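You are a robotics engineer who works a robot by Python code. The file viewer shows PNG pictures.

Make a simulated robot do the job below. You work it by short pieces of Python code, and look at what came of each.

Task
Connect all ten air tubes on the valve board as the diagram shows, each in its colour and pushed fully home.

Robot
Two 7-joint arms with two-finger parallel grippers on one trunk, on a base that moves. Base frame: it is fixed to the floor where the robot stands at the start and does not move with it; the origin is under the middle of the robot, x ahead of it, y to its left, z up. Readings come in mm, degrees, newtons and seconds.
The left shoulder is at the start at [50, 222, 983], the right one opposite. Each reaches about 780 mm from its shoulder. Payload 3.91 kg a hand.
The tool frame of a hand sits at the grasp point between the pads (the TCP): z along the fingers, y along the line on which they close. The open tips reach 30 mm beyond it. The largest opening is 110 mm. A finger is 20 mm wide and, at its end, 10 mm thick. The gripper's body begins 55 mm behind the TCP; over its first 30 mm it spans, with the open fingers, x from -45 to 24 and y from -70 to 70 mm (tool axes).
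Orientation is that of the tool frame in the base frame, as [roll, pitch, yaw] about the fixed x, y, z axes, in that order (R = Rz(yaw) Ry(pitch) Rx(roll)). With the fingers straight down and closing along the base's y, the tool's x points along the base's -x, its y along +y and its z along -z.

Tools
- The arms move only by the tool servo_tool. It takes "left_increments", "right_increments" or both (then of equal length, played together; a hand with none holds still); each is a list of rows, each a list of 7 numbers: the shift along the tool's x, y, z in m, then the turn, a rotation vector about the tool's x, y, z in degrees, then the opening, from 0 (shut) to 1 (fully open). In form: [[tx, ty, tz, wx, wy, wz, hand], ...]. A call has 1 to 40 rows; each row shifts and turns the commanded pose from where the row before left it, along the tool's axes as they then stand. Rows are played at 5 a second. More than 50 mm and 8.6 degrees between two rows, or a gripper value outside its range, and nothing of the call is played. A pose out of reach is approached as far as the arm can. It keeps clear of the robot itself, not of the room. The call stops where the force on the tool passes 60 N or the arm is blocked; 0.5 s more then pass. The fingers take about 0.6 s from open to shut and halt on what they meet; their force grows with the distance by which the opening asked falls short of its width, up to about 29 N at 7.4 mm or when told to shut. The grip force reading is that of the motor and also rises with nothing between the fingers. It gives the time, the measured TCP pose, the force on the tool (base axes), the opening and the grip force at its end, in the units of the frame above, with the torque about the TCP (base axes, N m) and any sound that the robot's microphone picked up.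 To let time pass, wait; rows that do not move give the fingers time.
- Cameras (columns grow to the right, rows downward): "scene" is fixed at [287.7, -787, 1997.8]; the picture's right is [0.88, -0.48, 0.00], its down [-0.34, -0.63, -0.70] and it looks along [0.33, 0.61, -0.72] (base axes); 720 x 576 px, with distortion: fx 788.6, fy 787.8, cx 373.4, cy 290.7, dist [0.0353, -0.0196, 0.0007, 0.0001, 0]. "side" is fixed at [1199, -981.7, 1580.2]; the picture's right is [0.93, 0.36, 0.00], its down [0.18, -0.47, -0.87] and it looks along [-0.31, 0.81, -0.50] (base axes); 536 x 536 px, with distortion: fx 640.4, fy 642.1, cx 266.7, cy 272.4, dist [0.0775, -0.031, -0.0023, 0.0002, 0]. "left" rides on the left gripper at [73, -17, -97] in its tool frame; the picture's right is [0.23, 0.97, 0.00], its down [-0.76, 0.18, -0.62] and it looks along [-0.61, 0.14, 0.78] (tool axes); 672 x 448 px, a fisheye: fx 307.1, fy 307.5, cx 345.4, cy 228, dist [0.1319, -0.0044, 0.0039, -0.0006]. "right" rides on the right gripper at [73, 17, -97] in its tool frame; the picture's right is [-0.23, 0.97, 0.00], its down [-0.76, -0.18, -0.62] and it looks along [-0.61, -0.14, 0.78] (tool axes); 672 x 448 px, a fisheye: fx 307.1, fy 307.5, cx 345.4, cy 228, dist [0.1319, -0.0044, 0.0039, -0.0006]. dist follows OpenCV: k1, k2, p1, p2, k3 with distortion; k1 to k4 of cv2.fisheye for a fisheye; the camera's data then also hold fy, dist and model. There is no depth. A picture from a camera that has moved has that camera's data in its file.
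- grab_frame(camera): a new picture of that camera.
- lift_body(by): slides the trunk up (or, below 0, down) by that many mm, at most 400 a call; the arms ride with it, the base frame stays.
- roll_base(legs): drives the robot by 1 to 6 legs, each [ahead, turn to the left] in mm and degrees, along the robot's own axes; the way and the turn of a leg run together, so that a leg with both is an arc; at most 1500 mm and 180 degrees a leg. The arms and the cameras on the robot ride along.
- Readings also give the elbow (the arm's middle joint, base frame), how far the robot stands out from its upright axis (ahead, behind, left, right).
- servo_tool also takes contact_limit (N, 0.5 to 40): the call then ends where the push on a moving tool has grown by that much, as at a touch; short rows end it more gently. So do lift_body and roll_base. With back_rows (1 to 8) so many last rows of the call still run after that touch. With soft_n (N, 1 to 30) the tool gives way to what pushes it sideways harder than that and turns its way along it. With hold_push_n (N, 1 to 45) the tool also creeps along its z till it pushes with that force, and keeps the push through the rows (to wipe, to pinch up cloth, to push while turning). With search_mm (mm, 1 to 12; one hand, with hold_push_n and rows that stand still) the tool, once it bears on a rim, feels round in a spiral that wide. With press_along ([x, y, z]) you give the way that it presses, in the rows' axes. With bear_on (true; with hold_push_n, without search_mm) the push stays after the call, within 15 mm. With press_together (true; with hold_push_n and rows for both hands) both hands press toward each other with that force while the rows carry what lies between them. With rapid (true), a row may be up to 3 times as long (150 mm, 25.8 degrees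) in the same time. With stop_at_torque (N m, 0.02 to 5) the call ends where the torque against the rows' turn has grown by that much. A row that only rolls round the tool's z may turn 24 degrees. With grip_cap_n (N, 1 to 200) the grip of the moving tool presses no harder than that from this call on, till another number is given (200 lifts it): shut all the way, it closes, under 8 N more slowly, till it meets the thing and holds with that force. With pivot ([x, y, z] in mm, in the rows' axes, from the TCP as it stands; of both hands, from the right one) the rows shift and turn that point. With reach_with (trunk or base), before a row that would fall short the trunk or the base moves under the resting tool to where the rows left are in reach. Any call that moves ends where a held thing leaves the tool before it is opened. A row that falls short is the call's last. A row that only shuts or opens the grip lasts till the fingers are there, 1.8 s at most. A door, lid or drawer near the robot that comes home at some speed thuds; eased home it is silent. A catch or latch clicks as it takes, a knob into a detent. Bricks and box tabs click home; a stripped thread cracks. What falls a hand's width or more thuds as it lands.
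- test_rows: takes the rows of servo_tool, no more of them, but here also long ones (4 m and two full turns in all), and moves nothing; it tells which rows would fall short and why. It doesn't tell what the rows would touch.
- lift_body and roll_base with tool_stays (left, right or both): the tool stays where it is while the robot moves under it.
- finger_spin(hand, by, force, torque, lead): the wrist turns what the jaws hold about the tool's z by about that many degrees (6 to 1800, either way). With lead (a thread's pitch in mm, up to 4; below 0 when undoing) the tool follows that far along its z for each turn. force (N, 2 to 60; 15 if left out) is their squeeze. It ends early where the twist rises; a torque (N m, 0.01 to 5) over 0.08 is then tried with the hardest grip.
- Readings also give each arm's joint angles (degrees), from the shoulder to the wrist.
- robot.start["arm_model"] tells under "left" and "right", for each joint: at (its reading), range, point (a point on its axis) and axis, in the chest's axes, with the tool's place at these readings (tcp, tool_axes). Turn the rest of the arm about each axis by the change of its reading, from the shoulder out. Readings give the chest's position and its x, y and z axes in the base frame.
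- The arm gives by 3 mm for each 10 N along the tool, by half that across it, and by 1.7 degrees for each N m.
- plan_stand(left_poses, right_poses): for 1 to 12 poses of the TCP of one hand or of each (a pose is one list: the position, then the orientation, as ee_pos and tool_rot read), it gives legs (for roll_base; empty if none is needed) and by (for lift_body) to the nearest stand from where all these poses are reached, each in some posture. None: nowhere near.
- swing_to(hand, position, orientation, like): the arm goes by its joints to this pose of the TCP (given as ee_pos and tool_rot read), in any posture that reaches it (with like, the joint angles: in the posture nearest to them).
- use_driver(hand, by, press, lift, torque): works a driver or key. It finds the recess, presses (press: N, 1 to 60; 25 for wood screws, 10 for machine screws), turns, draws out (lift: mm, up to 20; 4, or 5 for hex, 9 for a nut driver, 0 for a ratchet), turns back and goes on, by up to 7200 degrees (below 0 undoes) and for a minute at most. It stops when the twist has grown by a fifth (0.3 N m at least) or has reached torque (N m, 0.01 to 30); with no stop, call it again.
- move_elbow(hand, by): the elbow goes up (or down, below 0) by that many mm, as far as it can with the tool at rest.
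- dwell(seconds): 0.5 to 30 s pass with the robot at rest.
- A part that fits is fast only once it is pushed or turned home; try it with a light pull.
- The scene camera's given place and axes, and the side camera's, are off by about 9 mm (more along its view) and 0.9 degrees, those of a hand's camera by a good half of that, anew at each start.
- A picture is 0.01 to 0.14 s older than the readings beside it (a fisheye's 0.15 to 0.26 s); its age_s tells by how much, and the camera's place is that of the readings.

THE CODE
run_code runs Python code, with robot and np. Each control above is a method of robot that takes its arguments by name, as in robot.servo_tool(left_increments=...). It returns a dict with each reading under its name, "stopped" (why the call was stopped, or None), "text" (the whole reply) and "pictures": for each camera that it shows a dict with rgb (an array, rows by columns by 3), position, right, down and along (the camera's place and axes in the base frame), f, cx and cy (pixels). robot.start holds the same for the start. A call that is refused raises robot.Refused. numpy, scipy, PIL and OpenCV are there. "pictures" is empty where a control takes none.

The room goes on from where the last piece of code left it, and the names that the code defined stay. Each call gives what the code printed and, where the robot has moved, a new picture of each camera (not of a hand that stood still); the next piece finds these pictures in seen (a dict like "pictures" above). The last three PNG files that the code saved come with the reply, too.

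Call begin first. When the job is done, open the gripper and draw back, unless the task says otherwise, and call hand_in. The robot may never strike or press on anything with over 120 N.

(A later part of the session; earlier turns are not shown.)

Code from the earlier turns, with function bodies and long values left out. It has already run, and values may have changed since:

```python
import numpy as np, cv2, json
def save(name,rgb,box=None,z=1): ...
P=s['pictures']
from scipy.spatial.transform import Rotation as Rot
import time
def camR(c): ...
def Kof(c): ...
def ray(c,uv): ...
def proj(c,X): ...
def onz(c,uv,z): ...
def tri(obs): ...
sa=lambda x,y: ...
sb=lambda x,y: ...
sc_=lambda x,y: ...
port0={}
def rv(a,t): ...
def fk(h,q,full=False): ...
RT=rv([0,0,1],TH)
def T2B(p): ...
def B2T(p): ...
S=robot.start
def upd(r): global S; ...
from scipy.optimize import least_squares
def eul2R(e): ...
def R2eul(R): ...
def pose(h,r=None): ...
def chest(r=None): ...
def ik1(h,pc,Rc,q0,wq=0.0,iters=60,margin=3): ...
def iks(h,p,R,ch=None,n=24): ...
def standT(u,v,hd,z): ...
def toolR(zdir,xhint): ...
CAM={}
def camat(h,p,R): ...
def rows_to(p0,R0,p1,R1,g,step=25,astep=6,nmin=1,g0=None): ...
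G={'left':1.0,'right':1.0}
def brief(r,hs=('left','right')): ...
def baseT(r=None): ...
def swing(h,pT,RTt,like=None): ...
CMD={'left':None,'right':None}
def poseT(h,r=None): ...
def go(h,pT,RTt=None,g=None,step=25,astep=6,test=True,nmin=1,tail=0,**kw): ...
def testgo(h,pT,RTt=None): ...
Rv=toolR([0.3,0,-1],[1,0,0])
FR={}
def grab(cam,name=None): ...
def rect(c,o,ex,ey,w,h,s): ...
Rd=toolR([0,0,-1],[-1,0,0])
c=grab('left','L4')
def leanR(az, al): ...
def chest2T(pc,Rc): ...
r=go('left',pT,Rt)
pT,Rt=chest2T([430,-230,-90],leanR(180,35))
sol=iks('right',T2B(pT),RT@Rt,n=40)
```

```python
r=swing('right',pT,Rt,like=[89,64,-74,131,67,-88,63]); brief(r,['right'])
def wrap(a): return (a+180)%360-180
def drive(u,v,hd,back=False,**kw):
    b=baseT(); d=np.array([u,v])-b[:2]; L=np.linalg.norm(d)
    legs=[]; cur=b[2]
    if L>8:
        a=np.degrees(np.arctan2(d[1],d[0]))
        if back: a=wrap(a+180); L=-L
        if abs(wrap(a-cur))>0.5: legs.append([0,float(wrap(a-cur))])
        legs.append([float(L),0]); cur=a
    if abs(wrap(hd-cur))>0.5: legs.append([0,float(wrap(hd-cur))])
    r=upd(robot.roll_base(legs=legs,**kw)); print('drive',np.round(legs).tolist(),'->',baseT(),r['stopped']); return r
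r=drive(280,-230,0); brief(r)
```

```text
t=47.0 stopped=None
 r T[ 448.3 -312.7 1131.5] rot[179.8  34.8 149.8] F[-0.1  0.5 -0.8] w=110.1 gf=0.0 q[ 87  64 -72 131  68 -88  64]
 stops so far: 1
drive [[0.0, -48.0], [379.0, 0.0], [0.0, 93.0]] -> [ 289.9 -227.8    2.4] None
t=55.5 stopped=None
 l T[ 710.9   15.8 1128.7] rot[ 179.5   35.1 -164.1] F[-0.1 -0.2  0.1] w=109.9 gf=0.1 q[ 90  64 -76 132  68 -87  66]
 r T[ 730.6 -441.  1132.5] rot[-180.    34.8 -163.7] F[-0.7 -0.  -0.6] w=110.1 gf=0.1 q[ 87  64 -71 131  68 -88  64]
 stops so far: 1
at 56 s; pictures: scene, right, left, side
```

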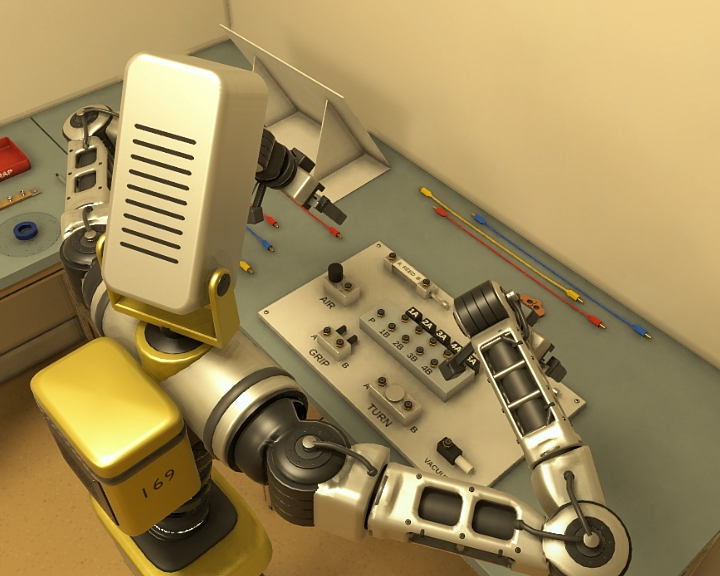

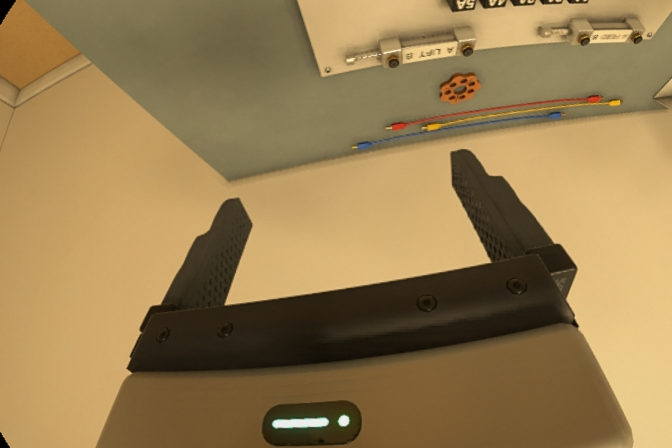

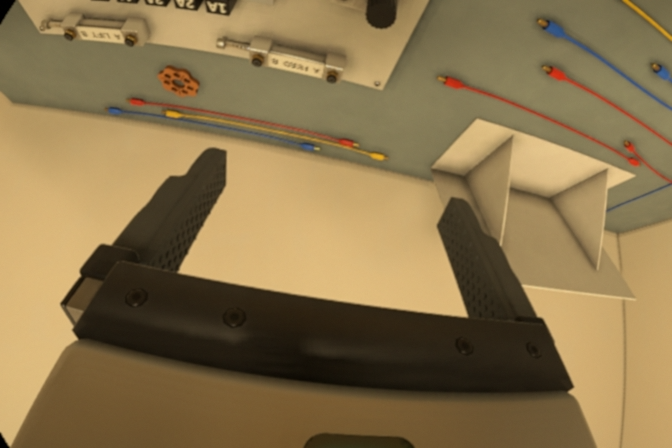

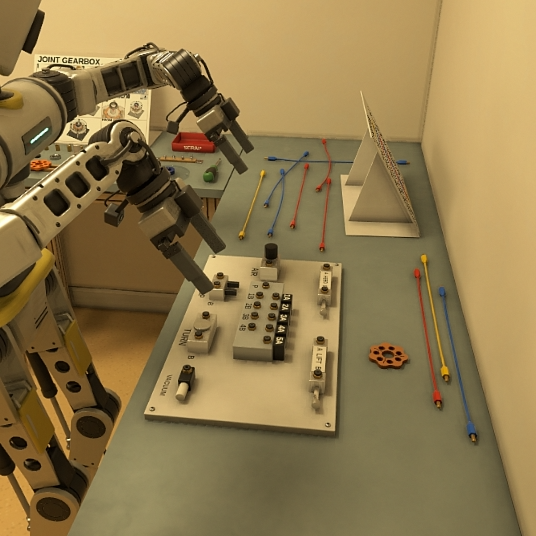

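```python
CAL={'left':[],'right':[]}
def settle(h,n=2):
    return upd(robot.servo_tool(**{h+'_increments':[[0,0,0,0,0,0,float(G[h])]]*n}))
def calshot(h,pT,R):
    t=testgo(h,pT,R)
    if 'every row' not in t: print('skip',pT,t[:150]); return
    r=go(h,pT,R,tail=3)
    c=grab(h); c['q']=np.array(S[h+'_joint angles']); CAL[h].append(c)
    print(len(CAL[h])-1,poseT(h)[0],np.round(c['q']),c['R'].T@(c['position']-c['p']),r['stopped'])
for pT,R in [([760,-330,1080],leanR(180,0)),([760,-230,1000],leanR(180,0)),([790,-200,970],leanR(180,20))]:
    calshot('right',pT,R)
c=CAL['right'][-1]
save('a.png',c['rgb'],(150,0,550,260),3)
print(robot.grab_frame(camera='right').keys())
```

```text
0 [ 759.5 -331.1 1080.9] [  86.   31.  -75.   94.   88. -103.   64.] [ 72.9  17.9 -96.7] None
1 [ 760.  -227.9  998.2] [ 81.  14. -83.  83.  81. -94.  70.] [ 70.6  14.6 -99.1] None
2 [ 791.3 -201.5  969.9] [ 80.  12. -90.  86.  60. -83.  79.] [ 73.5  16.9 -98. ] None
dict_keys(['stopped', 'text', 'taken', 'pictures'])
at 61 s; pictures: scene, right, side, a.png
```

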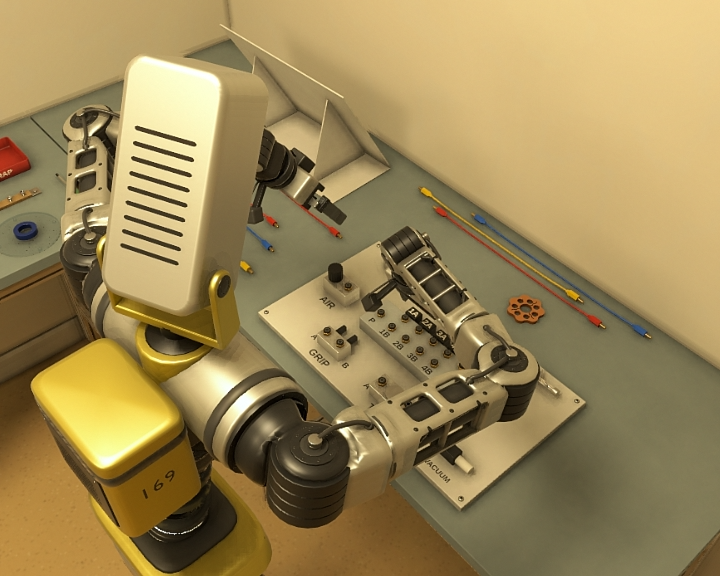

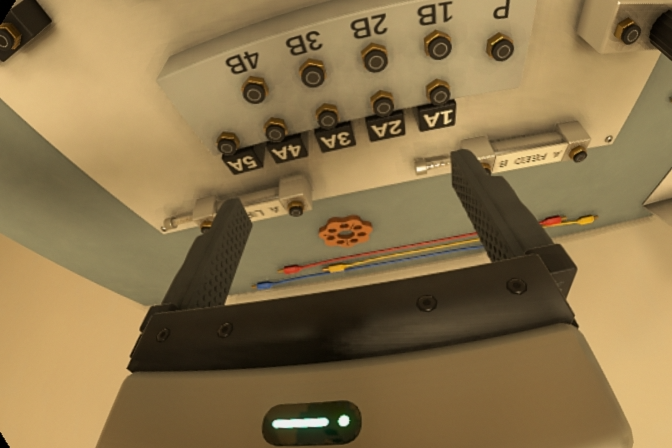

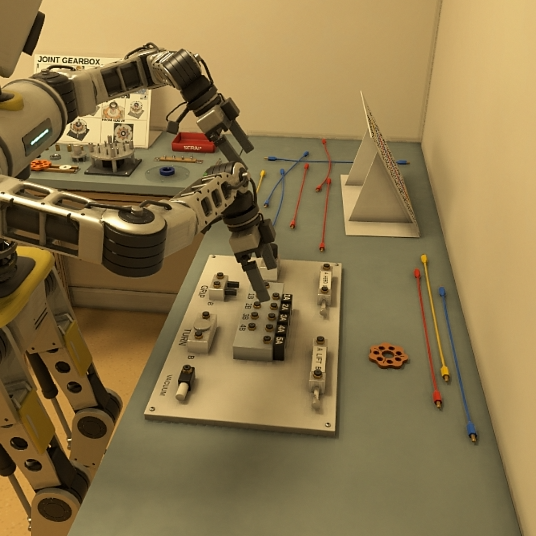

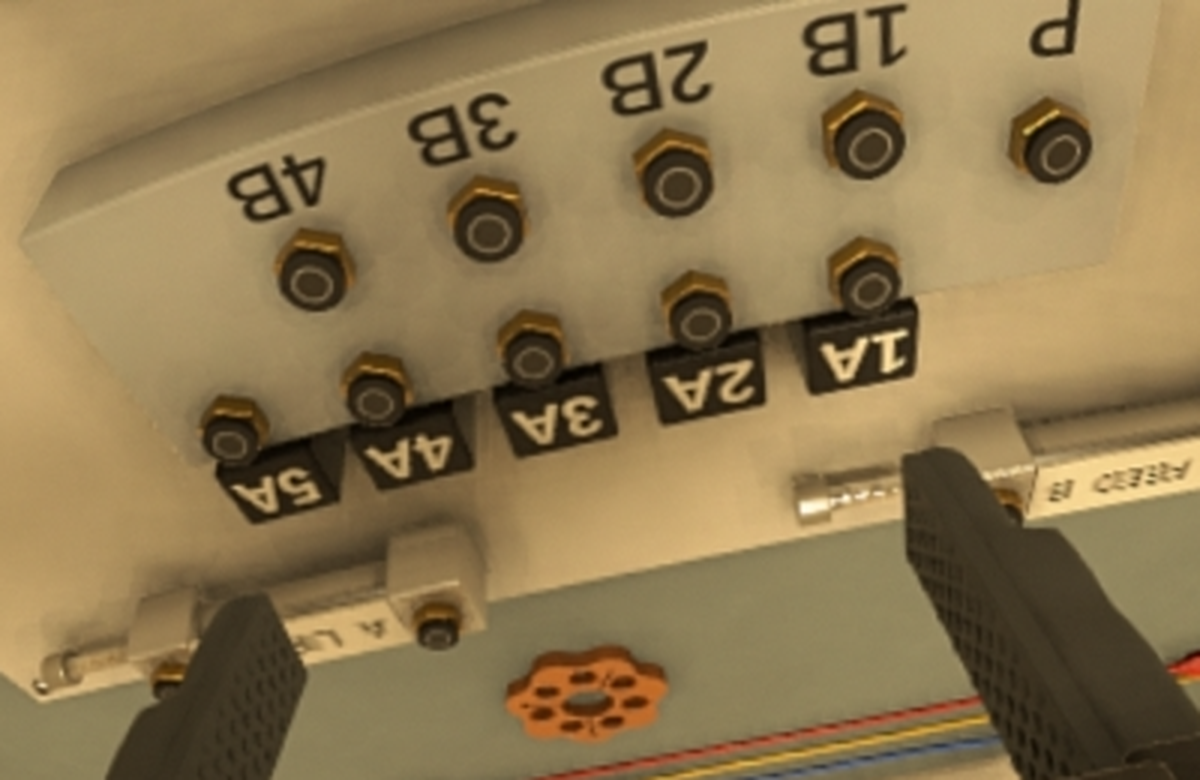

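```python
for i in range(4):
    r=upd(robot.dwell(seconds=1.0)); c=grab('right')
    print(r['time'],r['right_ee_pos'],r['right_tool_rot'],r['chest position'],r['robot x, y, heading'],c['position'],c['R'].T@(c['position']-c['p']),c['age_s'])
for i in range(3):
    r=settle('right'); c=r['pictures'].get('right'); print(r['time'],r['right_ee_pos'],r['right_tool_rot'],r['chest position'],list(r['pictures']), None if c is None else c['position'])
print(r['text'])
print(robot.grab_frame(camera='right')['text'])
```

```text
61.8 [816.7, -4.3, 970.1] [179.8, 20.0, -166.0] [337.6, -152.4, 1218.5] [336.4, -150.9, 16.4] [ 713.1  -13.2 1037.2] [ 73.5  16.8 -98.1] 0.209
62.8 [816.6, -4.3, 970.0] [179.8, 20.0, -166.0] [337.6, -152.4, 1218.5] [336.4, -150.9, 16.4] [ 713.   -13.1 1037.1] [ 73.5  16.9 -98.1] 0.214
63.8 [816.6, -4.2, 970.1] [179.8, 20.0, -165.9] [337.6, -152.4, 1218.5] [336.4, -150.9, 16.4] [ 713.   -13.1 1037.2] [ 73.5  16.9 -98.1] 0.218
64.8 [816.6, -4.3, 970.1] [179.8, 20.0, -166.0] [337.6, -152.4, 1218.5] [336.4, -150.9, 16.4] [ 713.   -13.1 1037.1] [ 73.5  16.9 -98. ] 0.19
65.3 [816.6, -4.3, 970.1] [179.8, 20.0, -166.0] [337.6, -152.4, 1218.5] [] None
65.8 [816.6, -4.3, 970.1] [179.8, 20.0, -165.9] [337.6, -152.4, 1218.5] [] None
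66.3 [816.6, -4.3, 970.0] [179.8, 20.0, -165.9] [337.6, -152.4, 1218.5] [] None
time: 66.3
left_ee_pos: [685.8, 187.7, 1128.7]
left_tool_rot: [179.5, 35.1, -164.1]
left_contact_force: [-0.1, 0.1, 0.3]
left_mean force: [0.05, 0.05, 0.28]
left_moment: [0.01, -0.01, 0.01]
left_gripper_width: 109.9
left_grip_force: 0.0
left_joint angles: [91.6, 64.4, -76.3, 131.4, 68.2, -87.1, 65.6]
left_elbow: [393.8, 365.9, 1225.3]
right_ee_pos: [816.6, -4.3, 970.0]
right_tool_rot: [179.8, 20.0, -165.9]
right_contact_force: [0.2, -0.2, 0.1]
right_mean force: [-0.16, -0.17, -0.15]
right_moment: [-0.01, 0.0, -0.01]
right_gripper_width: 110.1
right_grip_force: 0.1
right_joint angles: [79.5, 11.6, -89.6, 86.2, 60.2, -83.1, 78.6]
right_elbow: [736.8, -308.1, 1165.3]
right joints allow a turn about the tool's z of: [140.0, -250.0]
trunk travel left (down, up): [-463.0, 20.0]
robot x, y, heading: [336.4, -150.9, 16.4]
stands out: [523.0, 293.0, 544.0, 317.0]
chest position: [337.6, -152.4, 1218.5]
chest axes: [[0.9598, 0.2806, 0.0], [-0.2806, 0.9598, 0.0], [0.0, 0.0, 1.0]]
stops so far: 1
taken
at 66 s; pictures: scene, side
```

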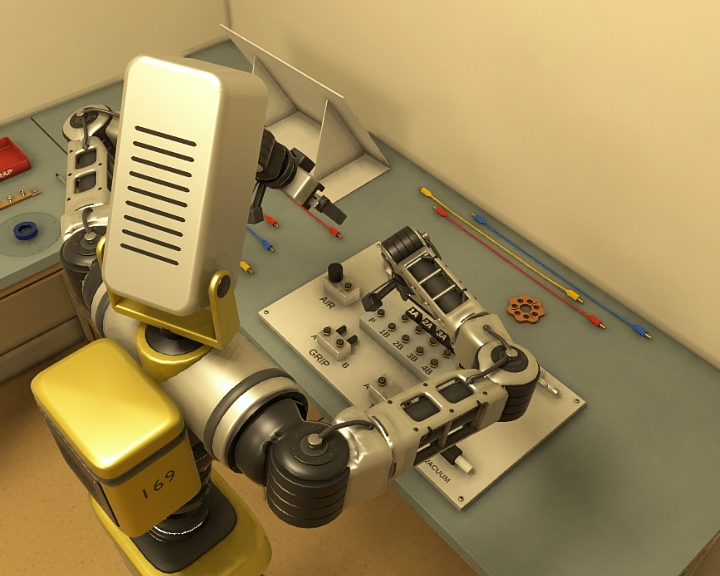

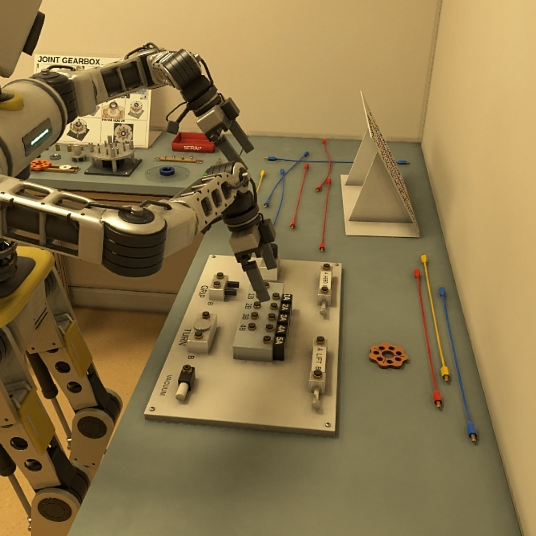

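```python
def cmdpose(h):
    p,R=pose(h)
    if CMD[h] is not None:
        pc,Rc=CMD[h]
        if np.linalg.norm(pc-p)<12 and np.degrees(np.linalg.norm(Rot.from_matrix(Rc.T@R).as_rotvec()))<3: return pc,Rc
    return p,R
def cmdT(h):
    p,R=cmdpose(h); return B2T(p),RT.T@R
def play(rowsd,**kw):
    st={h:cmdpose(h) for h in rowsd}
    n=max(len(v) for v in rowsd.values())
    for h in rowsd: rowsd[h]=rowsd[h]+[[0,0,0,0,0,0,rowsd[h][-1][6]]]*(n-len(rowsd[h]))
    short=False
    for i in range(0,n,40):
        r=upd(robot.servo_tool(**{h+'_increments':v[i:i+40] for h,v in rowsd.items()},**kw))
        if 'out of reach' in r['text']: short=True; print('SHORT:',[l for l in r['text'].split('\n') if 'out of reach' in l])
        if r['stopped'] or short: break
    for h,v in rowsd.items():
        p,R=st[h]
        for row in v:
            p=p+R@np.array(row[:3])*1000; R=R@Rot.from_rotvec(np.radians(row[3:6])).as_matrix()
        CMD[h]=None if (r['stopped'] or short or kw.get('hold_push_n') or kw.get('soft_n')) else (p,R)
        G[h]=v[-1][6]
    r['short']=short
    return r
def mkrows(h,wps,g=None,step=25,astep=6,nmin=1,tail=0):
    p0,R0=cmdpose(h); rows=[]; g=G[h] if g is None else g
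    for pT,Rt in wps:
        R1=R0 if Rt is None else RT@Rt; p1=T2B(pT)
        rows+=rows_to(p0,R0,p1,R1,g,step,astep,nmin); p0,R0=p1,R1
    return rows+[[0,0,0,0,0,0,float(g)]]*tail
def go(h,pT,RTt=None,g=None,step=25,astep=6,nmin=1,tail=0,**kw):
    return play({h:mkrows(h,[(pT,RTt)],g,step,astep,nmin,tail)},**kw)
def gow(h,wps,g=None,step=25,astep=6,tail=0,**kw):
    return play({h:mkrows(h,wps,g,step,astep,1,tail)},**kw)
def testw(h,wps):
    rows=mkrows(h,wps,None,60,12)
    return robot.test_rows(**{h+'_increments':rows[:40]})['text']
def testgo(h,pT,Rt=None): return testw(h,[(pT,Rt)])
def settle(h,n=2): return play({h:[[0,0,0,0,0,0,float(G[h])]]*n})
_drive=drive
def drive(*a,**k):
    r=_drive(*a,**k); CMD['left']=CMD['right']=None; return r
def lift(by):
    r=upd(robot.lift_body(by=float(by))); CMD['left']=CMD['right']=None; return r
CMD={'left':None,'right':None}
def calshot(h,pT,R):
    t=testgo(h,pT,R)
    if 'every row' not in t: print('skip',pT,t[:150]); return
    r=go(h,pT,R,tail=3)
    c=grab(h); c['q']=np.array(S[h+'_joint angles']); c['cmd']=cmdpose(h); CAL[h].append(c)
    print(len(CAL[h])-1,poseT(h)[0]-pT,np.round(c['q']),c['R'].T@(c['position']-c['p']),r['stopped'])
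for pT,R in [([700,-220,960],leanR(180,5)),([720,-100,975],leanR(200,10)),([850,-60,975],leanR(220,20)),([880,-200,965],leanR(200,25)),([900,-310,960],leanR(210,20)),
   ([800,-250,950],leanR(230,30)),([790,-200,950],leanR(270,30)),([780,-200,980],leanR(270,0)),([700,-280,960],leanR(270,20)),([760,-260,990],leanR(310,10)),([740,-260,1000],leanR(340,0)),
   ([760,-260,1050],leanR(260,0)),([780,-300,990],leanR(150,10)),([780,-290,990],leanR(110,5)),([780,-260,1060],leanR(180,5))]:
    calshot('right',np.array(pT,float),R)
```

```text
3 [-2.5 -1.1  1.4] [ 75.  17. -87. 100.  71. -91.  84.] [ 72.2  16.8 -99.2] None
4 [0.3 0.7 1.2] [ 80.  -4. -88.  78.  70. -86.  64.] [ 72.7  15.5 -95.7] None
5 [ 0.3 -0.8  0.6] [ 80. -19. -83.  33.  71. -68.  16.] [ 71.9  17.1 -96.3] None
6 [-1.4 -0.2  1. ] [ 79.   9. -88.  67.  63. -68.  44.] [ 72.2  15.7 -95.9] None
7 [-1.3 -0.4  1.7] [ 78.  23. -84.  67.  73. -67.  18.] [ 72.5  17.3 -97.1] None
8 [-0.8  1.   0.9] [ 72.  32. -87.  96.  64. -57.  21.] [ 73.4  16.5 -96.7] None
9 [-0.7 -0.2  1.6] [ 73.  22. -84.  79.  91. -61. -36.] [ 73.   16.  -96.8] None
10 [-2.  -0.1  1.5] [ 86.   7. -94.  71.  88. -84. -23.] [ 72.4  15.7 -97.8] None
11 [-0.6  0.9 -0.3] [ 77.  39. -91. 109.  84. -66. -19.] [ 72.3  17.  -97.2] None
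12 [-0.7  1.   0.4] [ 85.  22. -91.  84.  95. -82. -67.] [ 71.8  17.6 -94.9] None
13 [-1.   0.4  0.8] [ 88.  22. -93.  92.  88. -86. -87.] [ 74.1  16.1 -97.4] None
14 [-0.3 -0.   0.2] [ 91.  20. -90.  87.  91. -90. -11.] [ 72.7  15.5 -97.9] None
15 [-0.3 -0.1  0.4] [ 83.  25. -92.  91.  74. -87. 100.] [ 73.   15.7 -97.6] None
16 [-0.   1.4  0.7] [ 82.  21. -88.  84.  79. -92. 135.] [ 71.8  16.6 -97.3] None
17 [-1.2  0.9  0. ] [ 88.  20. -84.  86.  83. -93.  68.] [ 71.4  17.3 -97.8] None
at 99 s; pictures: scene, right, side
```

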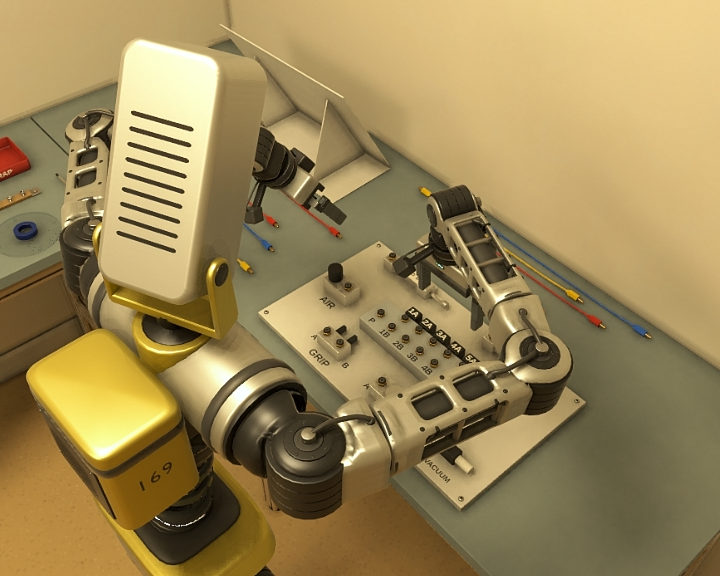

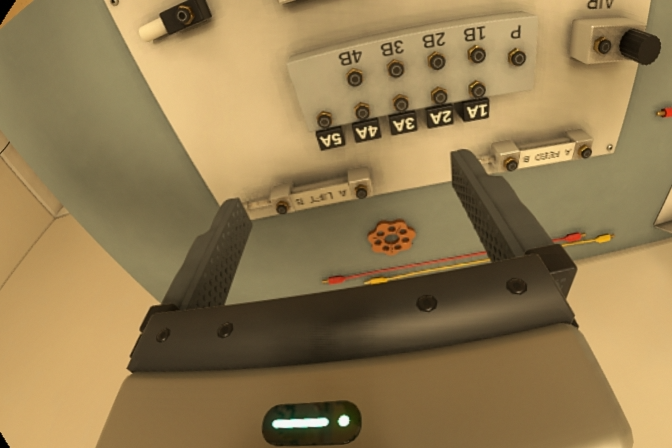

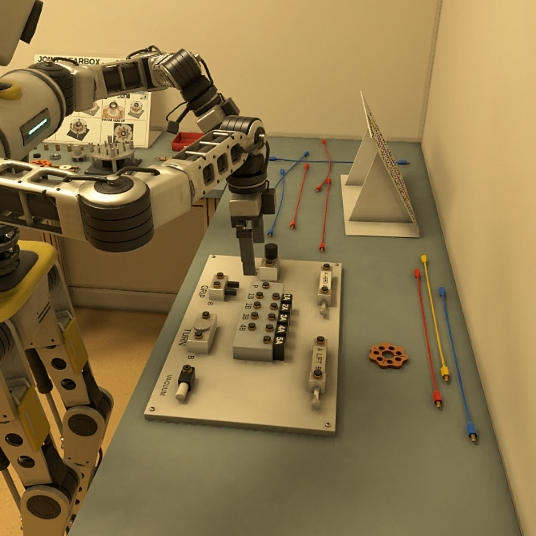

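```python
r=go('right',[720,-520,1100],leanR(180,30)); brief(r,['right'])
for pT,R in [([760,-100,1080],leanR(180,0)),([760,-190,1000],leanR(180,0)),([790,-190,965],leanR(180,20)),([700,-220,960],leanR(170,5)),([720,-100,965],leanR(180,10)),([880,-60,975],leanR(170,20)),([880,-200,965],leanR(160,25)),([860,-290,970],leanR(140,25)),
   ([800,-220,950],leanR(130,30)),([790,-200,955],leanR(90,30)),([780,-200,980],leanR(90,0)),([700,-260,960],leanR(90,20)),([760,-160,990],leanR(50,10)),([740,-160,1000],leanR(20,0)),
   ([760,-160,1050],leanR(100,0)),([780,-120,990],leanR(210,10)),([780,-110,990],leanR(250,5)),([780,-140,1060],leanR(180,5))]:
    calshot('left',np.array(pT,float),R)
```

```text
t=102.1 stopped=None
 r T[ 718.7 -518.  1101.8] rot[-179.8   29.9 -165.9] F[-0.  -0.6 -0.5] w=110.1 gf=0.2 q[ 86  79 -77 130  71 -80  54]
 right joints allow a turn about the tool's z of: [120.0, -220.0] | stops so far: 1
0 [-0.4 -0.8 -1.2] [  87.   29.  -76.   91.   87. -102.   59.] [ 73.1 -18.4 -96.8] None
1 [ 0.2 -1.4 -0.8] [ 79.  14. -81.  82.  79. -94.  65.] [ 72.6 -16.8 -96.7] None
2 [-0.7 -1.1 -0.2] [ 76.  17. -88.  90.  58. -82.  72.] [ 74.2 -17.4 -95.6] None
3 [-0.5  1.1  0.9] [ 75.  15. -86.  98.  71. -90.  70.] [ 72.5 -19.2 -96.7] None
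4 [0.9 1.  0.8] [ 74.  36. -85. 109.  67. -87.  70.] [ 73.5 -20.  -96.5] None
5 [ 0.8 -0.2 -0.5] [ 77.  29. -82.  74.  68. -72.  35.] [ 73.9 -17.9 -96.6] None
6 [ 0.1  0.2 -0.5] [ 77.  12. -85.  68.  62. -67.  37.] [ 73.6 -19.  -96.7] None
7 [ 2.  -0.7 -0.7] [ 76.   1. -83.  60.  67. -65.  18.] [ 74.  -18.1 -98.1] None
8 [ 1.1 -1.4 -0.3] [ 72.  23. -86.  90.  65. -58.  17.] [ 72.7 -16.9 -98.1] None
9 [-0.7  0.1 -0.3] [ 71.  24. -81.  78.  94. -65. -44.] [ 73.  -16.1 -96.4] None
10 [0.2 0.2 0.1] [ 85.  11. -93.  74.  87. -85. -28.] [ 72.  -17.4 -97.6] None
11 [0.4 0.1 0.8] [ 76.  18. -90.  96.  82. -68. -15.] [ 70.7 -17.3 -96.4] None
12 [-1.7  0.9 -0.1] [ 82.  22. -88.  82.  93. -86. -73.] [ 72.5 -15.5 -95.2] None
13 [-0.6  1.6  1. ] [ 88.  22. -92.  92.  88. -87. -92.] [ 72.4 -15.7 -96.1] None
14 [ 0.9 -0.1  0. ] [ 91.  20. -88.  86.  91. -92. -16.] [ 72.1 -18.5 -96.9] None
15 [-1.6 -0.3  2.3] [ 86.  25. -92.  91.  76. -87.  94.] [ 73.4 -17.1 -95.9] None
16 [-0.4 -0.3  1.3] [ 84.  24. -89.  85.  81. -92. 128.] [ 73.3 -17.4 -96.9] None
17 [-0.4 -0.4  1.1] [ 90.  23. -85.  87.  86. -93.  61.] [ 72.4 -16.8 -97.2] None
at 140 s; pictures: scene, right, left, side
```

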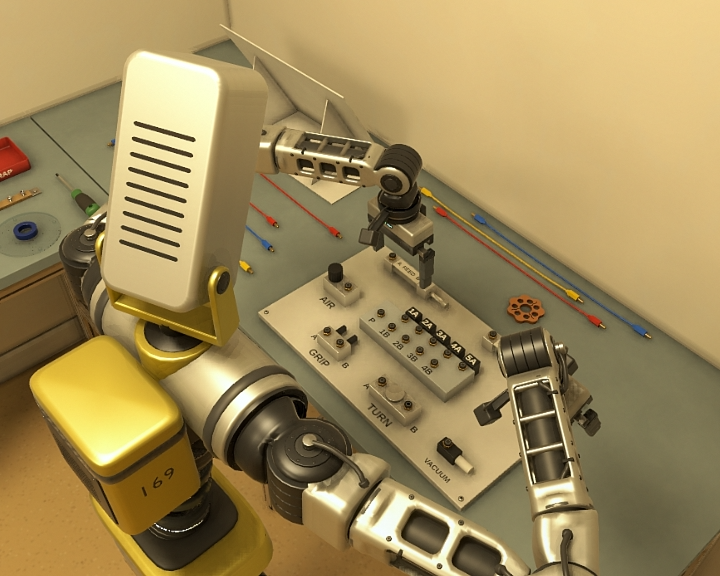

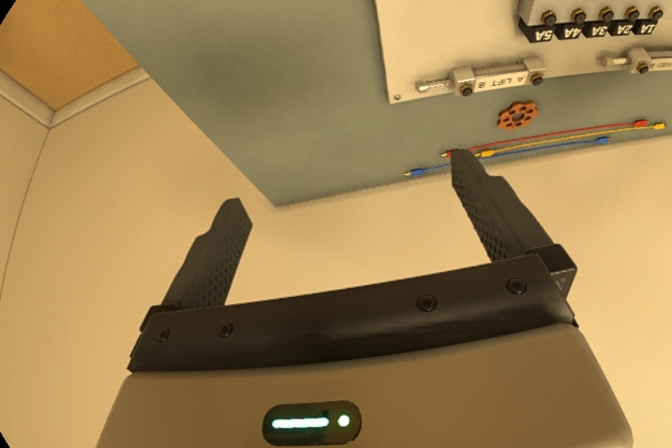

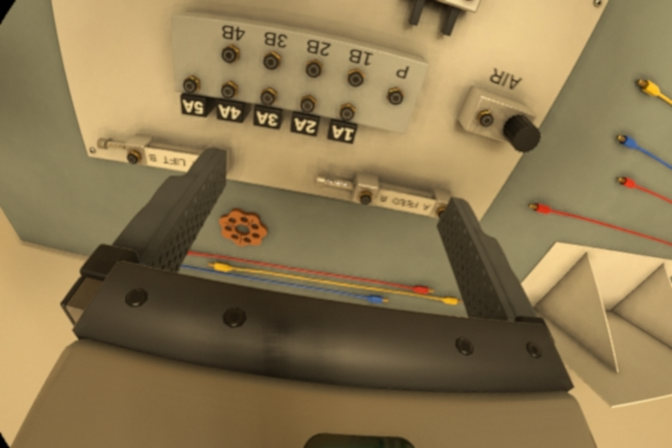

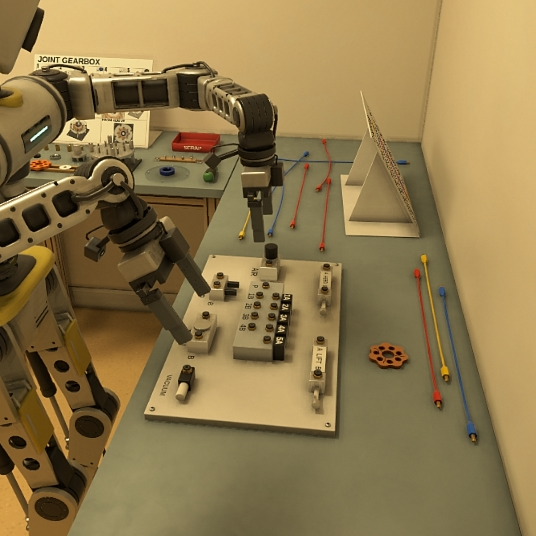

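```python
v17={'4B':(355,78),'3B':(396,69),'2B':(437,61),'1B':(478,55),'P':(518,58),'5A':(324,120),'4A':(363,112),'1A':(478,90)}
v2={'4B':(313,285),'3B':(488,233),'2B':(679,186),'1B':(872,150),'P':(1061,154),'5A':(230,442),'4A':(377,403),'1A':(874,291)}
for k in v17:
    X,e=tri([(CAL['right'][17],v17[k]),(CAL['right'][2],(150+v2[k][0]/3-.33,v2[k][1]/3-.33))]); print(k,B2T(X),np.round(e,1),B2T(port0[k]))
PN=[k for k in port0 if not k.startswith('s') and k!='knob']
# occlusion mask by the open gripper
MASK={}
m=np.zeros((448,672),np.uint8); cv2.fillPoly(m,[np.array([(0,448),(120,345),(150,300),(190,240),(228,195),(245,195),(256,225),(238,295),(490,258),(447,185),(450,145),(478,148),(510,175),(545,240),(580,255),(640,448)])],1); MASK['right']=m
m=np.zeros((448,672),np.uint8); cv2.fillPoly(m,[np.array([(0,448),(58,300),(85,243),(120,235),(168,174),(205,145),(230,147),(230,185),(185,272),(470,310),(433,228),(450,193),(468,197),(503,238),(548,320),(620,448)])],1); MASK['left']=m
def ringfind(c,X,sr=10,s=4,r0=3.6,R=6.0):
    w=2*(sr+R); o=np.array(X)-np.array([w/2,w/2,0])
    g=rect(c,o,[1,0,0],[0,1,0],w+1/s,w+1/s,s).astype(np.float32).mean(2)
    n=int(R*s); yy,xx=np.mgrid[-n:n+1,-n:n+1]/s; rr=np.hypot(xx,yy)
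    dist=np.linalg.norm(np.array(X)-c['position']); sg=max(0.45,0.9*dist/307)
    msk=(rr<=R-0.3).astype(np.float32)
    t=np.exp(-(rr-r0)**2/(2*sg*sg)).astype(np.float32)
    t=(t-(t*msk).sum()/msk.sum())*msk
    num=cv2.matchTemplate(g,t,cv2.TM_CCORR)
    m1=cv2.matchTemplate(g,msk,cv2.TM_CCORR); m2=cv2.matchTemplate(g*g,msk,cv2.TM_CCORR)
    var=np.maximum(m2-m1*m1/msk.sum(),1e-3)
    sc=num/np.sqrt(var*(t*t).sum())
    sc=np.where(m1/msk.sum()<105,sc,-1)
    j,i=np.unravel_index(np.argmax(sc),sc.shape); di=dj=0
    if 0<i<sc.shape[1]-1 and 0<j<sc.shape[0]-1:
        f=lambda a,b,c_:0.5*(a-c_)/(a-2*b+c_-1e-9)
        di=f(sc[j,i-1],sc[j,i],sc[j,i+1]); dj=f(sc[j-1,i],sc[j,i],sc[j+1,i])
    Y=o+np.array([(i+di+n)/s,(j+dj+n)/s,0])
    return Y,float(sc[j,i]),g
c=CAL['right'][2]; tiles=[]
for k in v2:
    X=onz(c,(150+v2[k][0]/3-.33,v2[k][1]/3-.33),885)
    Y,sc,g=ringfind(c,X); print(k,Y-X,round(sc,2)); tiles.append(g)
save('a.png',np.clip(np.hstack(tiles)*1.5,0,255),None,1.3)
```

```text
4B [ 780.5 -247.4  876. ] [0.5 0.5] [ 773.5 -244.5  885.6]
3B [ 779.9 -211.1  876.2] [0.3 0.3] [ 773.4 -206.4  885.8]
2B [ 779.6 -174.5  875.9] [0.5 0.5] [ 773.7 -169.2  887.1]
1B [ 779.4 -138.1  877. ] [0.2 0.2] [ 773.9 -131.8  887.7]
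P [787.1 -99.4 875.5] [0.2 0.2] [782.1 -92.8 889.1]
5A [ 813.4 -284.3  874.9] [0.6 0.6] [ 807.  -282.2  884.2]
4A [ 813.3 -246.9  875.8] [0.3 0.3] [ 806.9 -244.4  885.4]
1A [ 812.2 -137.5  876.1] [0.6 0.6] [ 808.1 -132.6  887.8]
4B [-0.1 -0.2  0. ] 0.87
3B [0.1 0.1 0. ] 0.86
2B [ 0.2 -0.1  0. ] 0.88
1B [-0.3 -0.3  0. ] 0.88
P [ 0.1 -0.1  0. ] 0.84
5A [ 0.8 -0.2  0. ] 0.8
4A [ 0.1 -0.4  0. ] 0.8
1A [-0.1 -0.7  0. ] 0.88
at 140 s; pictures: a.png
```

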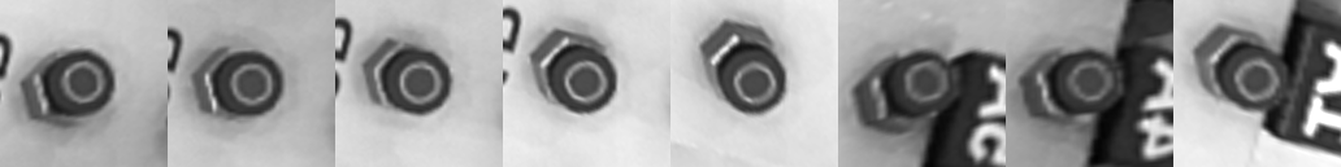

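```python
PM={k:T2B(B2T(port0[k])+np.array([6,-4,0])) for k in PN}
for k in PN: PM[k][2]=876
MOUNT={h:(CAM[h]['t'].copy(),None) for h in CAM}
for h in CAM:
    Rs=Rot.from_matrix([c['R'].T@camR(c) for c in CAL[h]]).mean().as_matrix(); CAM[h]['R']=Rs; MOUNT[h]=(CAM[h]['t'].copy(),Rs.copy())
def toolavg(c):
    h=c['cam']; R2=camR(c)@CAM[h]['R'].T
    R=Rot.from_matrix([c['R'],R2]).mean().as_matrix()
    p=(c['p']+c['position']-R@CAM[h]['t'])/2
    return p,R
def withpose(c,p,R,mount=None):
    t,Rm=mount or MOUNT[c['cam']]; d=dict(c); M=R@Rm
    d.update(position=p+R@t,right=M[:,0],down=M[:,1],along=M[:,2]); return d
def detect(c,names=None,sr=8,thr=0.6,mask=None,maxd=330,minel=28):
    out={}
    for k in names or PN:
        X=PM[k]; uv=proj(c,X); d=c['position']-X; L=np.linalg.norm(d)
        if not(14<uv[0]<658 and 14<uv[1]<434) or L>maxd or d[2]/L<np.sin(np.radians(minel)): continue
        mk=MASK[c['cam']] if mask is None else mask
        i,j=int(uv[0]),int(uv[1])
        if mk[max(0,j-6):j+7,max(0,i-6):i+7].any(): continue
        Y,sc,g=ringfind(c,X,sr=sr)
        if sc>thr: out[k]=(proj(c,Y),sc)
    return out
views=[c for h in CAL for c in CAL[h]]
for c in views: c['pa'],c['Ra']=toolavg(c); c['pb'],c['Rb']=c['pa'],c['Ra']
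def BA(sig_px=0.3):
    nv=len(views); idx={k:i for i,k in enumerate(PN)}
    x0=np.r_[np.concatenate([PM[k] for k in PN]),np.zeros(12),np.zeros(6*nv)]
    def unpack(x):
        X=x[:60].reshape(20,3); mo={}
        for i,h in enumerate(('left','right')):
            d=x[60+6*i:66+6*i]; mo[h]=(CAM[h]['t']+d[:3],Rot.from_rotvec(np.radians(d[3:])).as_matrix()@CAM[h]['R'])
        return X,mo,x[72:].reshape(nv,6)
    def f(x):
        X,mo,dv=unpack(x); res=[]
        for c,d in zip(views,dv):
            cc=withpose(c,c['pa']+d[:3],Rot.from_rotvec(np.radians(d[3:])).as_matrix()@c['Ra'],mo[c['cam']])
            ks=list(c['det'])
            if ks: res.append(((proj(cc,X[[idx[k] for k in ks]])-np.array([c['det'][k][0] for k in ks]))/sig_px).ravel())
        res.append((dv/np.array([.6,.6,.6,.12,.12,.12])).ravel()); res.append(x[60:72]/np.array([5,5,5,1,1,1]*2)); res.append((x[:60]-x0[:60])/30)
        return np.concatenate(res)
    so=least_squares(f,x0,loss='soft_l1',f_scale=2,max_nfev=25,x_scale='jac')
    X,mo,dv=unpack(so.x)
    for k in PN: PM[k]=X[idx[k]]
    MOUNT.update(mo)
    for c,d in zip(views,dv): c['pb']=c['pa']+d[:3]; c['Rb']=Rot.from_rotvec(np.radians(d[3:])).as_matrix()@c['Ra']
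    n=sum(len(c['det']) for c in views)
    print('n',n,'median px',np.median(np.abs(so.fun[:2*n]))*sig_px,'mount',np.round(so.x[60:72],2).tolist(),'pose sd',np.round(dv.std(0),2).tolist())
    return so
t0=time.time()
for sr in(10,4,2):
    for c in views: c['det']=detect(withpose(c,c['pb'],c['Rb']),sr=sr)
    so=BA(); print(time.time()-t0)
for k in PN: print(k,B2T(PM[k]),sum(k in c['det'] for c in views))
```

```text
n 262 median px 0.05246773150899031 mount [5.23, 2.82, -3.18, -0.06, 0.08, -0.18, 9.1, 4.36, -9.91, -0.06, -0.04, 0.39] pose sd [1.0, 0.84, 0.4, 0.06, 0.04, 0.06]
23.224997520446777
n 311 median px 0.04702365034582102 mount [5.25, 2.25, -1.32, -0.03, -0.14, -0.07, 9.3, 4.16, -8.16, 0.04, -0.23, 0.44] pose sd [0.39, 0.34, 0.36, 0.04, 0.03, 0.06]
43.46541666984558
n 314 median px 0.04576440462992082 mount [5.1, 2.18, -1.29, -0.03, -0.13, -0.09, 9.03, 4.02, -8.1, 0.03, -0.21, 0.42] pose sd [0.38, 0.31, 0.37, 0.04, 0.03, 0.06]
63.05276107788086
AIR [777.6   1.7 875.6] 8
P [781.7 -91.7 873.9] 14
1B [ 773.8 -131.7  873.9] 19
2B [ 773.8 -169.7  873.9] 23
3B [ 773.9 -207.7  873.9] 23
4B [ 773.9 -245.7  873.9] 26
1A [ 807.8 -131.7  874. ] 21
2A [ 807.8 -169.7  874. ] 24
3A [ 807.9 -207.7  874. ] 25
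4A [ 807.9 -245.7  874.1] 27
5A [ 807.9 -283.7  874. ] 21
FEEDA [908.1  14.7 868.3] 3
FEEDB [907.3 -86.5 869.3] 8
LIFTA [ 906.9 -266.5  870. ] 16
LIFTB [ 907.2 -366.3  869.8] 5
GRIPA [676.5 -57.7 869.6] 9
GRIPB [676.6 -95.8 869.8] 8
TURNA [ 676.8 -212.8  869.8] 14
TURNB [ 676.9 -280.9  869.8] 11
VAC [ 677.1 -377.8  866.1] 9
at 140 s; pictures: none, as the robot has not moved
```

```python
for k in('AIR','FEEDA','FEEDB','LIFTB'):
    print(k,[(c['cam'][0],i%18,np.round(np.linalg.norm(proj(withpose(c,c['pb'],c['Rb']),PM[k])-c['det'][k][0]),2),round(c['det'][k][1],2),len(c['det'])) for i,c in enumerate(views) if k in c['det']])
print('cmd err');
for h in CAL:
    E=np.array([np.r_[B2T(c['pb']-c['cmd'][0]),np.degrees(Rot.from_matrix(c['Rb']@c['cmd'][1].T).as_rotvec())] for c in CAL[h] if 'cmd' in c and len(c['det'])>4]); print(h,np.round(E.mean(0),2).tolist(),np.round(E.std(0),2).tolist())
def toolcam(h):
    c=dict(P[h]); c['cam']=h; return withpose(c,np.zeros(3),np.eye(3))
def overlay(c,pts,box,z,name=None,lines=()):
    im=cv2.resize(np.ascontiguousarray(c['rgb'][box[1]:box[3],box[0]:box[2]]),None,fx=z,fy=z,interpolation=cv2.INTER_CUBIC)
    f=lambda uv:tuple(int(round(a)) for a in ((np.array(uv)+.5-box[:2])*z-.5))
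    for uv in pts: cv2.drawMarker(im,f(uv),(0,255,0),cv2.MARKER_CROSS,9,1)
    for L in lines:
        for a,b in zip(L[:-1],L[1:]): cv2.line(im,f(a),f(b),(0,255,255),1,cv2.LINE_AA)
    if name: save(name,im)
    return im
ims=[]
for h in('left','right'):
    c=CAL[h][0]; tc=toolcam(h)
    L=[proj(tc,[[10,s*55,-20],[10,s*55,30],[-10,s*55,30],[-10,s*55,-20]]) for s in(1,-1)]
    ims.append(overlay(c,[],(160,130,520,300),3.5,lines=L))
save('a.png',np.vstack(ims))
```

```text
AIR [('l', 1, np.float64(0.05), 0.84, 13), ('l', 2, np.float64(0.04), 0.71, 11), ('l', 16, np.float64(0.32), 0.77, 8), ('l', 17, np.float64(0.09), 0.85, 11), ('r', 1, np.float64(0.05), 0.88, 12), ('r', 2, np.float64(0.04), 0.89, 12), ('r', 3, np.float64(0.08), 0.78, 13), ('r', 5, np.float64(0.1), 0.91, 4)]
FEEDA [('l', 5, np.float64(0.02), 0.91, 2), ('r', 5, np.float64(0.04), 0.89, 4), ('r', 6, np.float64(0.01), 0.62, 4)]
FEEDB [('l', 5, np.float64(0.04), 0.93, 2), ('l', 6, np.float64(0.04), 0.92, 3), ('l', 8, np.float64(0.1), 0.82, 9), ('l', 10, np.float64(0.05), 0.95, 11), ('l', 14, np.float64(0.16), 0.91, 11), ('r', 5, np.float64(0.16), 0.91, 4), ('r', 6, np.float64(0.15), 0.88, 4), ('r', 15, np.float64(0.09), 0.89, 6)]
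LIFTB [('l', 6, np.float64(0.11), 0.64, 3), ('l', 7, np.float64(0.03), 0.73, 2), ('r', 6, np.float64(0.08), 0.86, 4), ('r', 7, np.float64(0.05), 0.94, 5), ('r', 8, np.float64(0.07), 0.89, 11)]
cmd err
left [-0.1, -0.45, 0.18, 0.01, 0.04, -0.01] [0.49, 0.74, 0.73, 0.17, 0.12, 0.18]
right [-0.75, 0.23, 0.89, -0.09, -0.03, -0.04] [0.65, 0.75, 0.74, 0.14, 0.13, 0.14]
at 140 s; pictures: a.png
```

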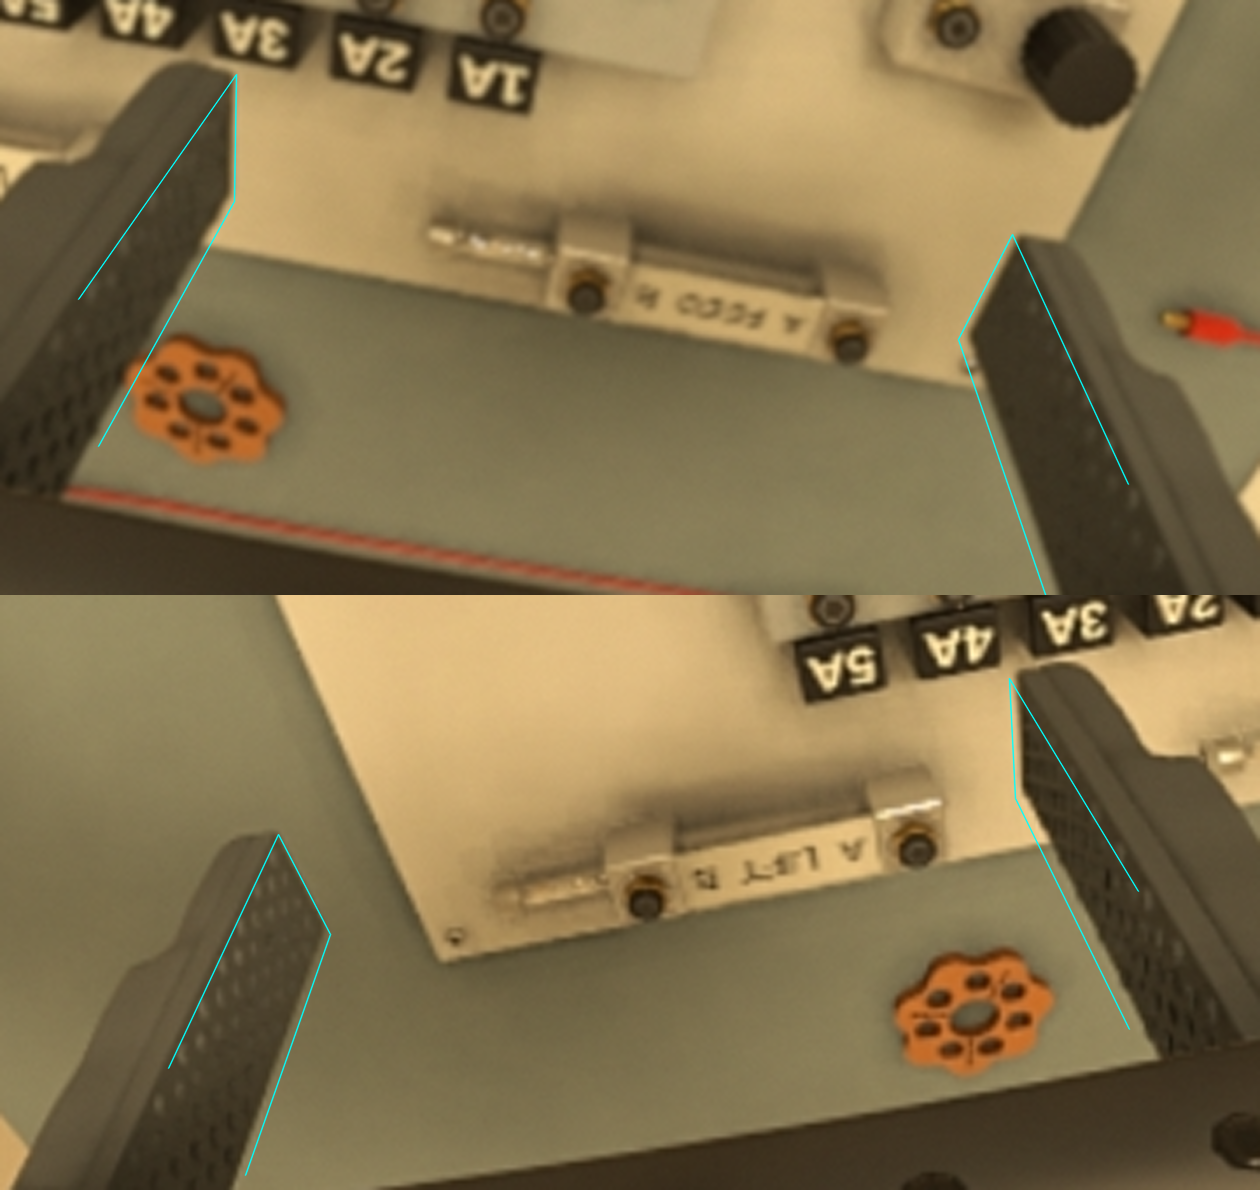

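```python
for k,v in {'FEEDA':[906.9,13.5,869.9],'FEEDB':[906.9,-86.5,869.9],'LIFTA':[906.9,-266.5,869.9],'LIFTB':[906.9,-366.5,869.9],'AIR':[777.6,1.8,875.9]}.items(): PM[k]=T2B(v)
def cal(c):
    p,R=toolavg(c); d=withpose(c,p,R); d['pa'],d['Ra']=p,R; return d
for n in('L3','L4'):
    c=cal(FR[n]); D=detect(c,maxd=480,thr=0.5,sr=5); print(n,{k:(B2T(onz(c,D[k][0],PM[k][2])-PM[k])[:2],round(D[k][1],2)) for k in D})
def topview(c,u0,u1,v0,v1,z,s):
    # picture: right = -v, down = -u
    return rect(c,T2B([u1,v1,z]),T2B([0,-1,0]),T2B([-1,0,0]),v1-v0,u1-u0,s)
vb=lambda c:withpose(c,c['pb'],c['Rb'])
L=[cal(FR['L4']),vb(CAL['left'][0]),vb(CAL['left'][17]),vb(CAL['left'][5]),cal(FR['L3'])]
save('a.png',np.vstack([np.hstack([topview(c,860,920,130,220,z,3) for c in L]) for z in(826,834,842)]))
```

```text
L3 {'AIR': (array([ 0.1, -1.5]), 0.82), 'P': (array([ 0.2, -1.5]), 0.69), '1B': (array([ 0.1, -1.7]), 0.63), '2B': (array([ 0.1, -1.9]), 0.63), '3B': (array([ 0.1, -2.1]), 0.56), '1A': (array([ 0.3, -1.9]), 0.63), '2A': (array([ 0.4, -1.9]), 0.56)}
L4 {'FEEDA': (array([0. , 0.6]), 0.88)}
at 140 s; pictures: a.png
```

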